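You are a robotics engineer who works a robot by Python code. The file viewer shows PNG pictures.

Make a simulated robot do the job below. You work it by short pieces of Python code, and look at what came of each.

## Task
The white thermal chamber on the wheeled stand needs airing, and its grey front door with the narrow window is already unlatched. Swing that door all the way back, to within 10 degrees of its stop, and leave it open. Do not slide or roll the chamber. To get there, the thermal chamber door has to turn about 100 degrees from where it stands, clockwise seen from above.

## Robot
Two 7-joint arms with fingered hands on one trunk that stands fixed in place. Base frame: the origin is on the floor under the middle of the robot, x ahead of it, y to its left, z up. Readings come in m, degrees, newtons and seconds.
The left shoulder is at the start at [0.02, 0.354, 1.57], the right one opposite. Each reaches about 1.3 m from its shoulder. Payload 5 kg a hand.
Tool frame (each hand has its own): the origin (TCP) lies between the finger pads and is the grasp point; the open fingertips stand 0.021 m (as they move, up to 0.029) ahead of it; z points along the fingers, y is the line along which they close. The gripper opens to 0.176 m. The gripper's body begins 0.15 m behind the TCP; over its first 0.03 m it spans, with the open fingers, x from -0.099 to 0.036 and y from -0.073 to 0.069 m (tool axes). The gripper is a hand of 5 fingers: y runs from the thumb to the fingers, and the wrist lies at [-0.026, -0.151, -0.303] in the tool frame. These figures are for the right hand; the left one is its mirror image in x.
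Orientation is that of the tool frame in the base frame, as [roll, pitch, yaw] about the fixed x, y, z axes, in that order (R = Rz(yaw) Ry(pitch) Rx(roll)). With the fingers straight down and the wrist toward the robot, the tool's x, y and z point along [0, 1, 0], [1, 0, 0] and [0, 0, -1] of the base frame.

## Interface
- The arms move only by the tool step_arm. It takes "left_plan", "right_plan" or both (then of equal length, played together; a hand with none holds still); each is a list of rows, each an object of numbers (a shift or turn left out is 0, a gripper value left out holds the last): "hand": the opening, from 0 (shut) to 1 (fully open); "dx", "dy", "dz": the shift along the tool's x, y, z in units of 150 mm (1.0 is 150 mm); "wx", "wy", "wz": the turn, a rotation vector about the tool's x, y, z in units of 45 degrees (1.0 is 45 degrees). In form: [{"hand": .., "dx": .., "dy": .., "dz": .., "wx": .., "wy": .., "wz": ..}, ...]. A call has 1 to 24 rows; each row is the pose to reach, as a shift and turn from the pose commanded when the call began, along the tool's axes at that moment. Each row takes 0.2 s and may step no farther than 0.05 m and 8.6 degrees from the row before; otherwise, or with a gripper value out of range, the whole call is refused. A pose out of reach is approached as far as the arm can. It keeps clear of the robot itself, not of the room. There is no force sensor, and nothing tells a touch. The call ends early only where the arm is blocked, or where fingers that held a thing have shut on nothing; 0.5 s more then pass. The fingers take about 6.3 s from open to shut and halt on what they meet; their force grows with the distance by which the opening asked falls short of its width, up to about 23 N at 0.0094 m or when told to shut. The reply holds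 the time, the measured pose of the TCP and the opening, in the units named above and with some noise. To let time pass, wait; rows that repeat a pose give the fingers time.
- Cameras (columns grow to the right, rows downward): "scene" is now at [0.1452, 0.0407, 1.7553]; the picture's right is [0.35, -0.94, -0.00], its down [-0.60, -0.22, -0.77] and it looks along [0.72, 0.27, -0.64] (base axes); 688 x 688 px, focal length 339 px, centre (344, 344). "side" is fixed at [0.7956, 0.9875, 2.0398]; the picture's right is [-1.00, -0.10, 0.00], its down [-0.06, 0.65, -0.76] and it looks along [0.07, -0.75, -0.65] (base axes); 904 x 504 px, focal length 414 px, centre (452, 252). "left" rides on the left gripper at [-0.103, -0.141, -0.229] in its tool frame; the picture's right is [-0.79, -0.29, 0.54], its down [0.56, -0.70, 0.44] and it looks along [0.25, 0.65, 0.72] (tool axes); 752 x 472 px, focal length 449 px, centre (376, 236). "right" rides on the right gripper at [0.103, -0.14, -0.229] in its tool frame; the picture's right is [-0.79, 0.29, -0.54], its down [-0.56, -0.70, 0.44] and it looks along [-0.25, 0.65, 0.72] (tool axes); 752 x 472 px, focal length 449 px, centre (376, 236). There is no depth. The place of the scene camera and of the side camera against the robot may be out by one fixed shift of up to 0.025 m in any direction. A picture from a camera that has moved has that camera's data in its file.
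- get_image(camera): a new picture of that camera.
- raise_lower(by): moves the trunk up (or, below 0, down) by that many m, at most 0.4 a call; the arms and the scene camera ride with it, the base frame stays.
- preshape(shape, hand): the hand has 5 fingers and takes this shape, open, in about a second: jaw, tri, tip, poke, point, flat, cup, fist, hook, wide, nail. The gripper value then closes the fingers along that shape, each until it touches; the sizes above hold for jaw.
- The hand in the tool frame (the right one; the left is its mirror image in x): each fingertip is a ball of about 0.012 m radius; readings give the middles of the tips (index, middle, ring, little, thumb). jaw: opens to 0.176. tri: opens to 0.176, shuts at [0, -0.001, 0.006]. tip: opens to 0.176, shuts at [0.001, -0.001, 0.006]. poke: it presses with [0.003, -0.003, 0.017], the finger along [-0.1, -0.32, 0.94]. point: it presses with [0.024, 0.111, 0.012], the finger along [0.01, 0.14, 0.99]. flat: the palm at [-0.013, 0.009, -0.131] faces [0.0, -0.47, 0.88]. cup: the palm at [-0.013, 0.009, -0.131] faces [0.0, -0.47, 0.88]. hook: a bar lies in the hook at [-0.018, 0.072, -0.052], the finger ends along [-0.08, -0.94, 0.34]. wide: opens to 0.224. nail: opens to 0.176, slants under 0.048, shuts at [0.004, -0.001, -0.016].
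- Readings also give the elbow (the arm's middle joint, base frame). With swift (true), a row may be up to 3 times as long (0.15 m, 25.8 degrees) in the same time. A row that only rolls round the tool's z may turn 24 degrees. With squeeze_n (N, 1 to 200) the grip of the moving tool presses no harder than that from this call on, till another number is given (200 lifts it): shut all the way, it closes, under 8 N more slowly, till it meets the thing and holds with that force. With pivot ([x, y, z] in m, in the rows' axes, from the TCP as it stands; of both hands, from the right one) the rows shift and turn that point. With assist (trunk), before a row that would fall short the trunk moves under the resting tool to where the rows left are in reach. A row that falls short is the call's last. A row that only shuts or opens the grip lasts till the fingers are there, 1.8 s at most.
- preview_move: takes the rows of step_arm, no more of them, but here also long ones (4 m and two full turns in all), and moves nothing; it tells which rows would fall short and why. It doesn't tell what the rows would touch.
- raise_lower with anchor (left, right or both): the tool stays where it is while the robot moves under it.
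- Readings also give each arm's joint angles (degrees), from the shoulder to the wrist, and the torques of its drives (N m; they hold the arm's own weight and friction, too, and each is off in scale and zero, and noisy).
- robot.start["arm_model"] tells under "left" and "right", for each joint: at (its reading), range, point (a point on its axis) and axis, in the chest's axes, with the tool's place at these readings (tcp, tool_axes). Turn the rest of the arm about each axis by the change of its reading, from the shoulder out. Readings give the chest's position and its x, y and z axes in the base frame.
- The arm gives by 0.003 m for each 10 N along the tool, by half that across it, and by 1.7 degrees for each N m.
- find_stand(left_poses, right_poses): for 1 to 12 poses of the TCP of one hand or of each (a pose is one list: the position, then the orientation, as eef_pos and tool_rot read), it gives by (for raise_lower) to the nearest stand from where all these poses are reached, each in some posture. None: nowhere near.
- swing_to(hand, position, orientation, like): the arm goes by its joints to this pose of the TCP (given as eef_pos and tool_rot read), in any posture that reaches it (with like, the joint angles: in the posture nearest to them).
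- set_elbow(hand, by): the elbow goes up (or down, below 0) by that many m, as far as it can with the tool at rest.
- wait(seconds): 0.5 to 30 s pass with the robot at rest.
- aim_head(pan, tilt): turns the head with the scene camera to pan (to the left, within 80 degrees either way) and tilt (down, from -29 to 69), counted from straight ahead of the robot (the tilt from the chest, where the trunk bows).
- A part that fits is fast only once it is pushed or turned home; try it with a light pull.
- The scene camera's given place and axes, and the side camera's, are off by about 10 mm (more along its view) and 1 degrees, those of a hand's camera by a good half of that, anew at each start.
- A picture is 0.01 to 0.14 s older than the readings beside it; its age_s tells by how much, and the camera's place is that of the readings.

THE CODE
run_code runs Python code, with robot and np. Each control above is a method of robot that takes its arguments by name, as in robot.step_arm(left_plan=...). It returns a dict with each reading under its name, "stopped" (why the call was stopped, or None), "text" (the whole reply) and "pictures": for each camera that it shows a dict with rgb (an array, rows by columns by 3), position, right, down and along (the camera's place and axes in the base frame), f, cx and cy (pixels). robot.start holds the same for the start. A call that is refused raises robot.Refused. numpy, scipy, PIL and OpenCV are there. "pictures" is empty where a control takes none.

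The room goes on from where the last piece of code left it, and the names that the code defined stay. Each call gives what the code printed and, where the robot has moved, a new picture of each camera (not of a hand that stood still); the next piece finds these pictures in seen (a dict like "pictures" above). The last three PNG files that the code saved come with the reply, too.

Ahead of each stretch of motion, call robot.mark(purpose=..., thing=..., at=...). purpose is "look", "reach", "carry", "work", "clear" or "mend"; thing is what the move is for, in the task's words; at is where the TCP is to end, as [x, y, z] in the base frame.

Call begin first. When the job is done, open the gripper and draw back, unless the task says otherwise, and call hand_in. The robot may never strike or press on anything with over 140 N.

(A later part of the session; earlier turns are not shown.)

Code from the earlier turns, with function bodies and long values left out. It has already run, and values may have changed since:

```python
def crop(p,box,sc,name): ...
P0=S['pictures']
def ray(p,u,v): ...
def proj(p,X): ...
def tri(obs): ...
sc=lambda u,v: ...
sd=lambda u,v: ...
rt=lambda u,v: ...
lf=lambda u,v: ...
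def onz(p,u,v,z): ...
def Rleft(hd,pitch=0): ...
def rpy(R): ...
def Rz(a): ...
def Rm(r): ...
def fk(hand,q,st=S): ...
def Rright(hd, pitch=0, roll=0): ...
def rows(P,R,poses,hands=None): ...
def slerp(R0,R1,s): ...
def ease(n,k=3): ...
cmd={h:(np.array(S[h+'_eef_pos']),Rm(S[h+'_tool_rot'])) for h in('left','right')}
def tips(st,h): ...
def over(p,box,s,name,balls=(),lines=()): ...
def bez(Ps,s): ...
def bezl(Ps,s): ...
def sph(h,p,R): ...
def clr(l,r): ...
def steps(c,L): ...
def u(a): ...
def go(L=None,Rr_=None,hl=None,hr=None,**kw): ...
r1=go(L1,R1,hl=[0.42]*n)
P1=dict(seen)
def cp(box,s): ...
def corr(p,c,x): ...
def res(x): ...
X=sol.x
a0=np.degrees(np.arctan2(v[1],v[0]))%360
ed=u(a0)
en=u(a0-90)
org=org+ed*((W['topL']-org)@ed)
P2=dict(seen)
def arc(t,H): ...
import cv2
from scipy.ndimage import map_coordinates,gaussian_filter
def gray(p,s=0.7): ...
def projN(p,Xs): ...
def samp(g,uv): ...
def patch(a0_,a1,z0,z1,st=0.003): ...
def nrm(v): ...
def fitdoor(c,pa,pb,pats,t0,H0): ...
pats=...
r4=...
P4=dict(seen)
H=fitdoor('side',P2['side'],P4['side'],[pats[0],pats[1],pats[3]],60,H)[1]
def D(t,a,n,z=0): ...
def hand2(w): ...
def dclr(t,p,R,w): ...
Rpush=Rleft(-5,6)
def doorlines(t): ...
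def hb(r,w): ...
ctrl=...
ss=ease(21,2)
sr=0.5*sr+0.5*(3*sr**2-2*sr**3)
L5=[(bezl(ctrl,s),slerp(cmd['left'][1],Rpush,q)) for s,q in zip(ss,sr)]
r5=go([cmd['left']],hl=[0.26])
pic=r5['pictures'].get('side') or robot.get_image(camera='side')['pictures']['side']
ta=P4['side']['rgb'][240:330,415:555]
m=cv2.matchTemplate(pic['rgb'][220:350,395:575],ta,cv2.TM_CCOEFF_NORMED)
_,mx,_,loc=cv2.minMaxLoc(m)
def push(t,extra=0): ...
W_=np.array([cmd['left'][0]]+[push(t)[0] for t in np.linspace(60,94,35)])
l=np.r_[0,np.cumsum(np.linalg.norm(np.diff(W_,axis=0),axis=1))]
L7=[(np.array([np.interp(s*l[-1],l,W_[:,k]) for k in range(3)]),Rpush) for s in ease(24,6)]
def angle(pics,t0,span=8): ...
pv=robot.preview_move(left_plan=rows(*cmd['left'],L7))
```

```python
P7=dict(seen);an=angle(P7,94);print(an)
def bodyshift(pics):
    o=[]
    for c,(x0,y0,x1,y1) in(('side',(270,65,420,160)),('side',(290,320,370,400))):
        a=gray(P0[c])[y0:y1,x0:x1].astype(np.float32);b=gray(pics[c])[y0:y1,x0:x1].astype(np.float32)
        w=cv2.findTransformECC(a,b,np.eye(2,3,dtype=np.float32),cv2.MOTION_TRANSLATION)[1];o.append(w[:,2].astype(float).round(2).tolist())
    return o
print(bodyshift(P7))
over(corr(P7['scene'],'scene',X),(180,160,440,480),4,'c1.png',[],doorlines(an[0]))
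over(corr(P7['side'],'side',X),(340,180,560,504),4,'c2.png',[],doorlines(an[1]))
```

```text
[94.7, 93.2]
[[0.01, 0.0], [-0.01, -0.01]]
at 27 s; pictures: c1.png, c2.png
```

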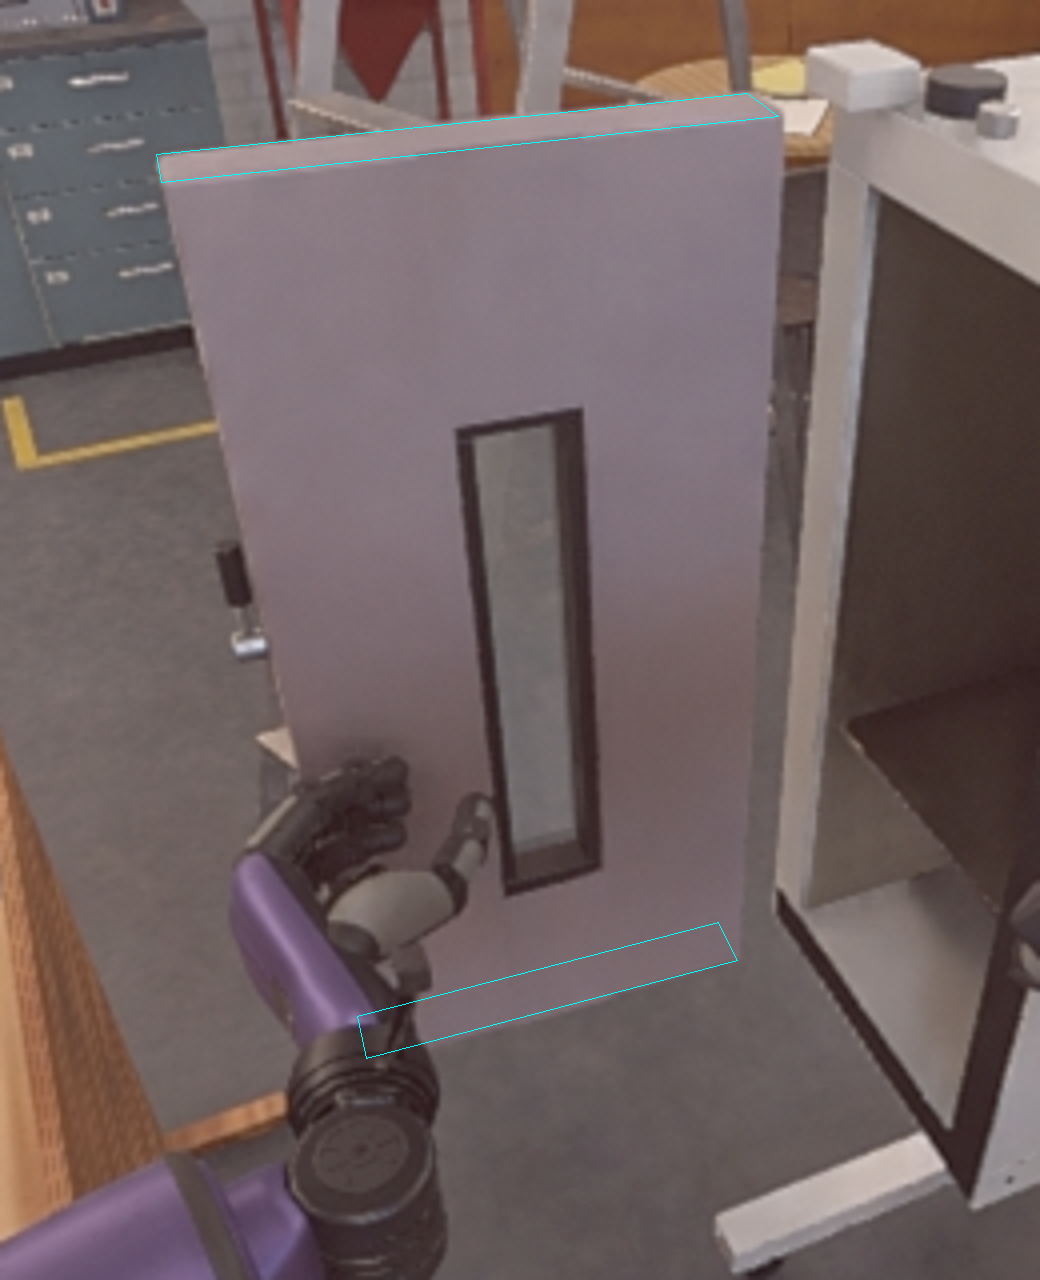

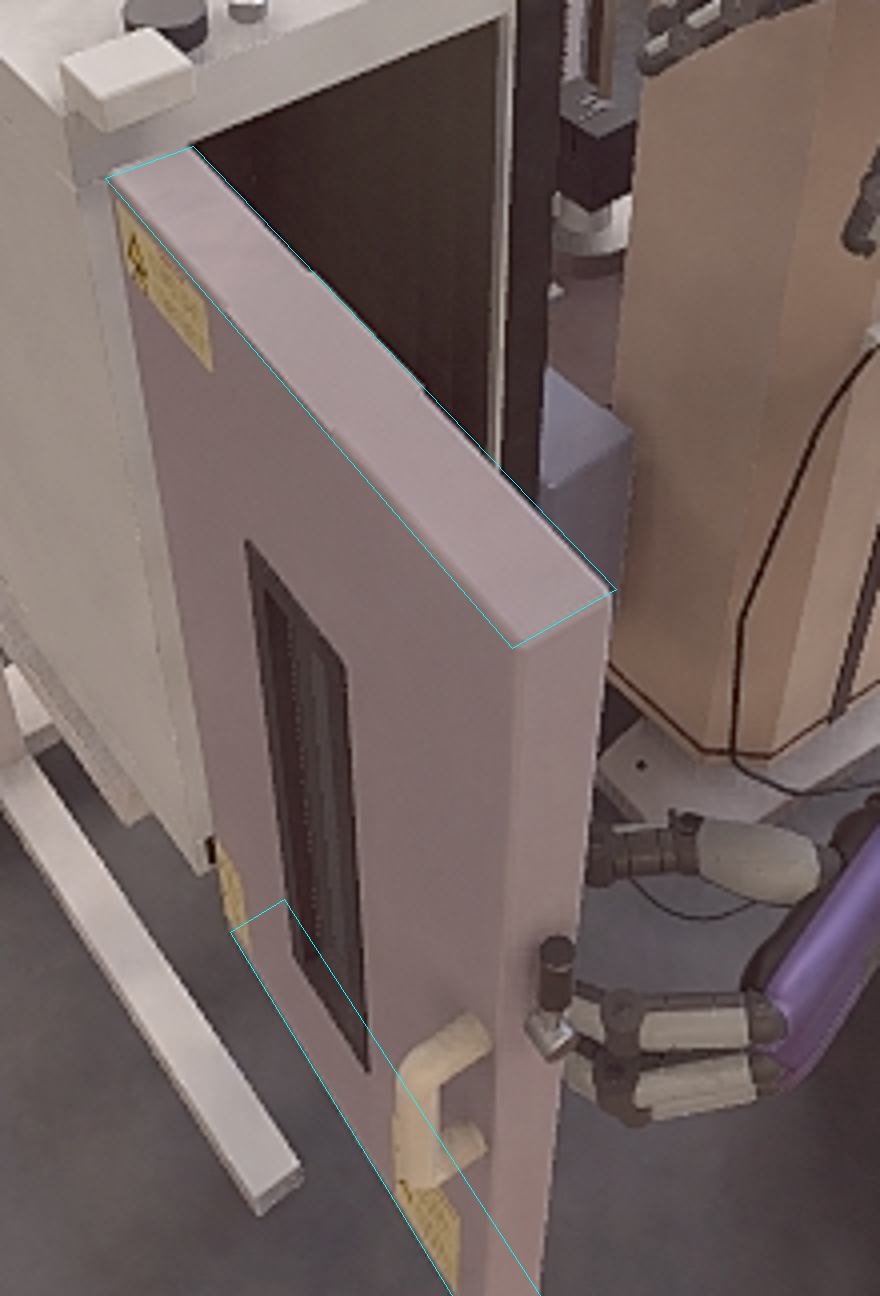

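```python
def pics2(): return {c:robot.get_image(camera=c)['pictures'][c] for c in('scene','side')}
robot.mark(purpose='work',thing='thermal chamber door',at=push(102)[0].round(3).tolist())
tc=94;prev=an[1];hist=[]
for tn in(96.5,98.8,101,103.2,105.4,107.5):
    Lk=[push(tc+(tn-tc)*s) for s in(0.35,0.7,1)]
    r=robot.step_arm(left_plan=rows(*cmd['left'],Lk));cmd['left']=Lk[-1]
    e=(np.array(r['left_eef_pos'])-Lk[-1][0])@u(a0-tn-90)
    pk=pics2();ak=angle(pk,tn-1,3.5);bs=bodyshift(pk)
    print(tn,'lag',round(e,4),ak,bs,r['left_fingertips'][:2],r['left_joint torques'],r['stopped'],r['time'])
    hit=r['stopped'] or e<-0.0025 or (ak[1]-prev)<(tn-tc)-0.7 or np.abs(bs).max()>0.3
    tc=tn;prev=ak[1]
    if hit: print('stop felt');break
```

```text
96.5 lag -0.0001 [97.3, 95.9] [[0.01, 0.03], [-0.01, -0.01]] [[-0.0105, 0.0351, 0.0068], [0.019, 0.0346, 0.0067]] [37.82, 17.0, 19.9, 29.67, -7.7, 0.22, -0.73] None 28.3
98.8 lag 0.0003 [99.3, 98.1] [[0.01, 0.03], [-0.04, -0.02]] [[-0.0105, 0.0351, 0.0068], [0.019, 0.0346, 0.0067]] [37.19, 18.39, 20.96, 30.01, -7.61, -0.05, -0.82] None 29.3
101 lag -0.002 [101.1, 99.9] [[0.01, 0.03], [-0.04, -0.03]] [[-0.0101, 0.0342, 0.0075], [0.0186, 0.033, 0.0059]] [40.19, 20.31, 22.97, 28.03, -7.31, 0.61, -0.63] None 30.4
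103.2 lag -0.0095 [101.2, 99.9] [[0.02, 0.03], [-0.04, -0.02]] [[-0.0109, 0.0298, 0.0051], [0.0191, 0.0287, 0.005]] [49.57, 27.96, 32.27, 22.18, -7.69, 1.22, -0.94] None 31.5
stop felt
at 31 s; pictures: scene, left, side
```

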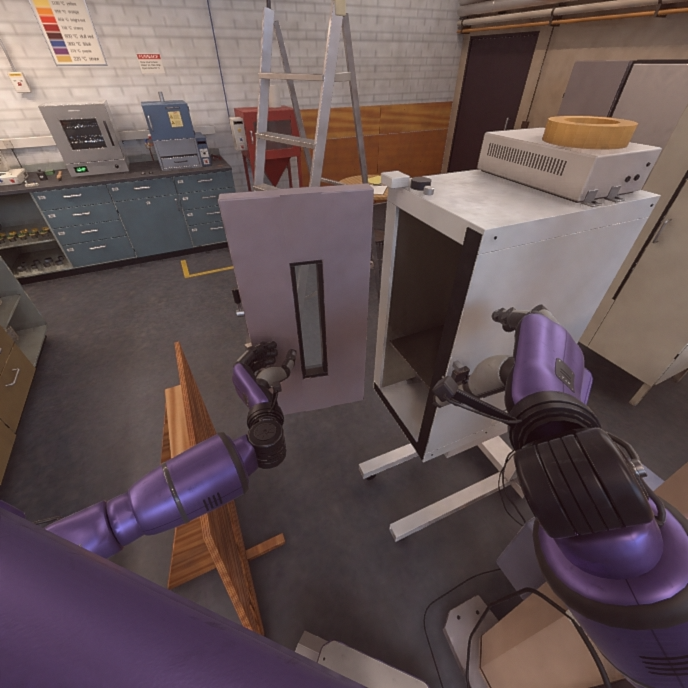

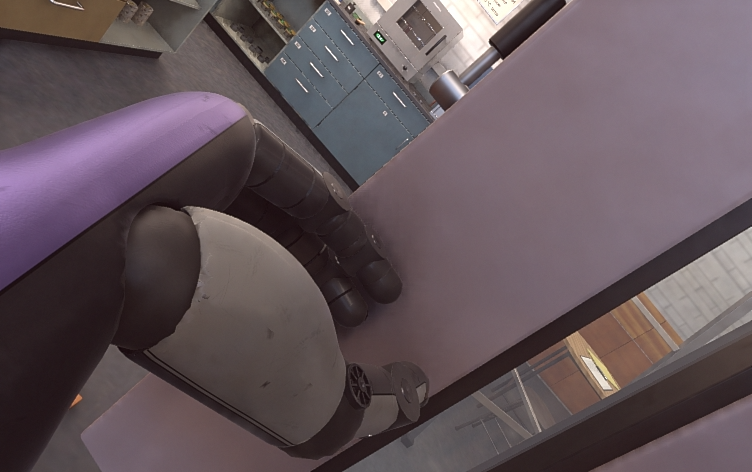

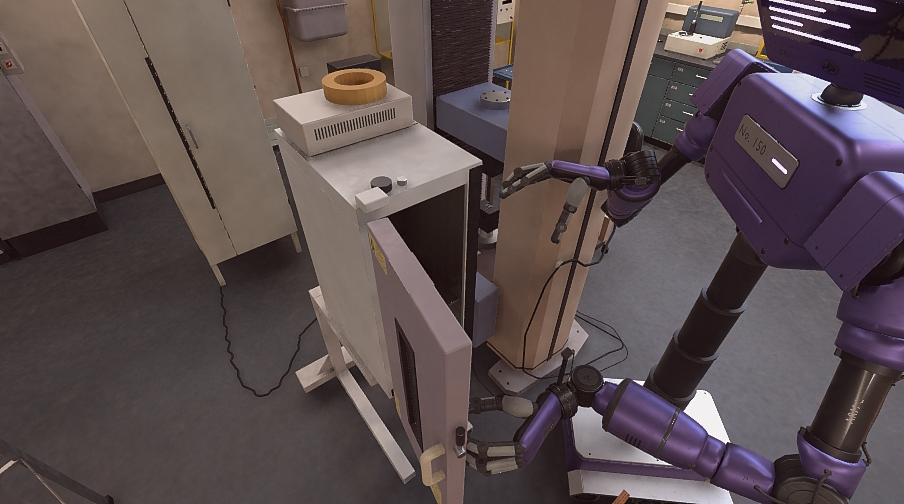

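```python
p=cmd['left'][0];end=np.array([0.61,0.41,1.09]);Re=Rleft(-12,6)
L8=[(p+(end-p)*s,slerp(Rpush,Re,s)) for s in ease(18,4)]
pv=robot.preview_move(left_plan=rows(*cmd['left'],L8));print(pv['text'])
if 'every row is in reach' in pv['text']:
    robot.mark(purpose='clear',thing='thermal chamber door',at=end.tolist())
    r8=go(L8,hl=[None]*3+[1.0]*15)
    pk=pics2();print(angle(pk,100,6),bodyshift(pk))
```

```text
every row is in reach
left fingertips at the last pose, as now bent (base frame): [[0.624, 0.438, 1.101], [0.619, 0.438, 1.071], [0.613, 0.446, 1.043], [0.59, 0.455, 1.02], [0.608, 0.373, 1.09]]
left err [0.0004 0.0002 0.0019] [ 0.05 -0.01  0.1 ]
None
time: 35.4
left_eef_pos: [0.6104, 0.4102, 1.0919]
left_tool_rot: [179.5, 84.0, 167.6]
left_gripper_width: 0.1696
left_shape: jaw
left_fingertips: [[-0.0105, 0.1005, 0.0064], [0.0201, 0.0997, 0.0067], [0.0478, 0.1012, -0.0001], [0.0748, 0.0982, -0.0318], [-0.0002, -0.1021, 0.0028]]
left_joint angles: [-13.8, 39.9, -38.2, 122.0, 112.8, 73.1, 0.9]
left_joint torques: [16.71, 17.95, 17.59, 29.72, -7.94, 0.44, -0.94]
left_elbow: [-0.0508, 0.6546, 1.1761]
right_eef_pos: [0.6563, -0.0332, 1.3319]
right_tool_rot: [146.8, -33.8, 82.7]
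right_gripper_width: 0.1755
right_shape: jaw
right_fingertips: [[0.0108, 0.1002, 0.0065], [-0.0189, 0.1001, 0.0066], [-0.0476, 0.1011, 0.0004], [-0.075, 0.0987, -0.0326], [-0.0005, -0.1017, 0.0039]]
right_joint angles: [24.0, 10.1, -49.0, 138.8, -27.7, -92.3, 73.0]
right_joint torques: [46.75, -15.12, 17.59, 18.22, -5.26, 5.94, -0.17]
right_elbow: [0.246, -0.4142, 1.1271]
left joints allow a turn about the tool's z of: [360.0, -50.0]
trunk travel left (down, up): [-0.728, 0.073]
chest position: [0.0236, -0.0004, 1.5698]
chest axes: [[0.9999, 0.0, -0.015], [0.0, 1.0, 0.0], [0.015, 0.0, 0.9999]]
head pan, tilt: [20.2, 38.9]
[101.5, 99.9] [[0.01, 0.0], [-0.04, -0.03]]
at 35 s; pictures: scene, left, side
```

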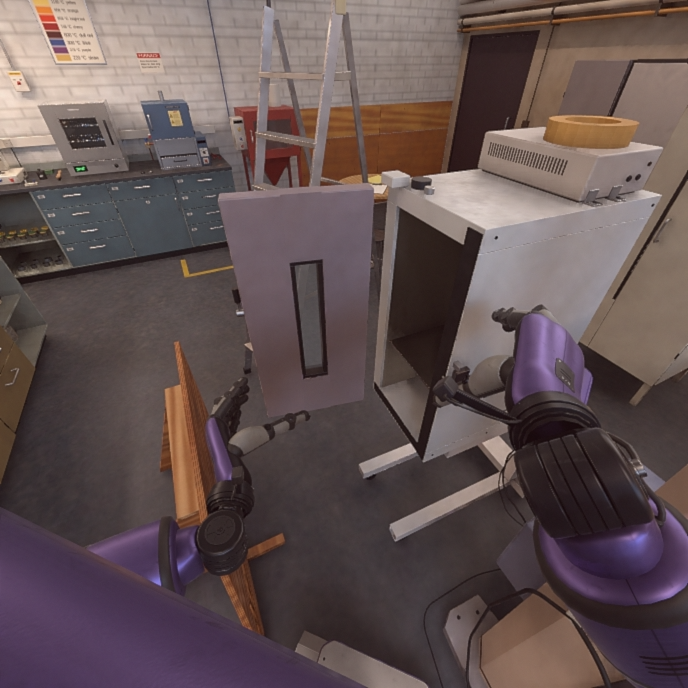

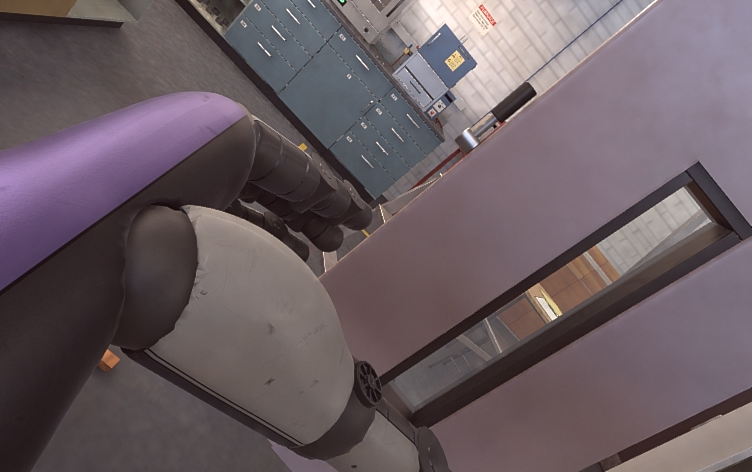

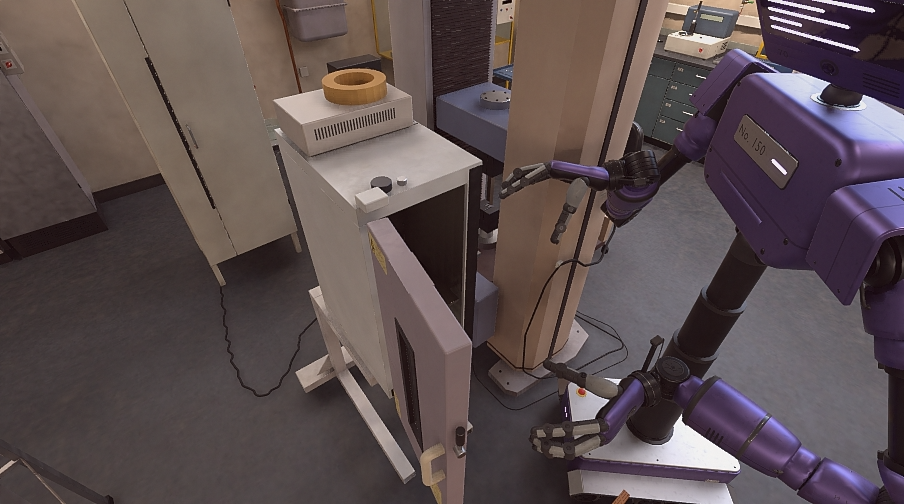

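Request:
hand_in()

```text
Handed in.
```

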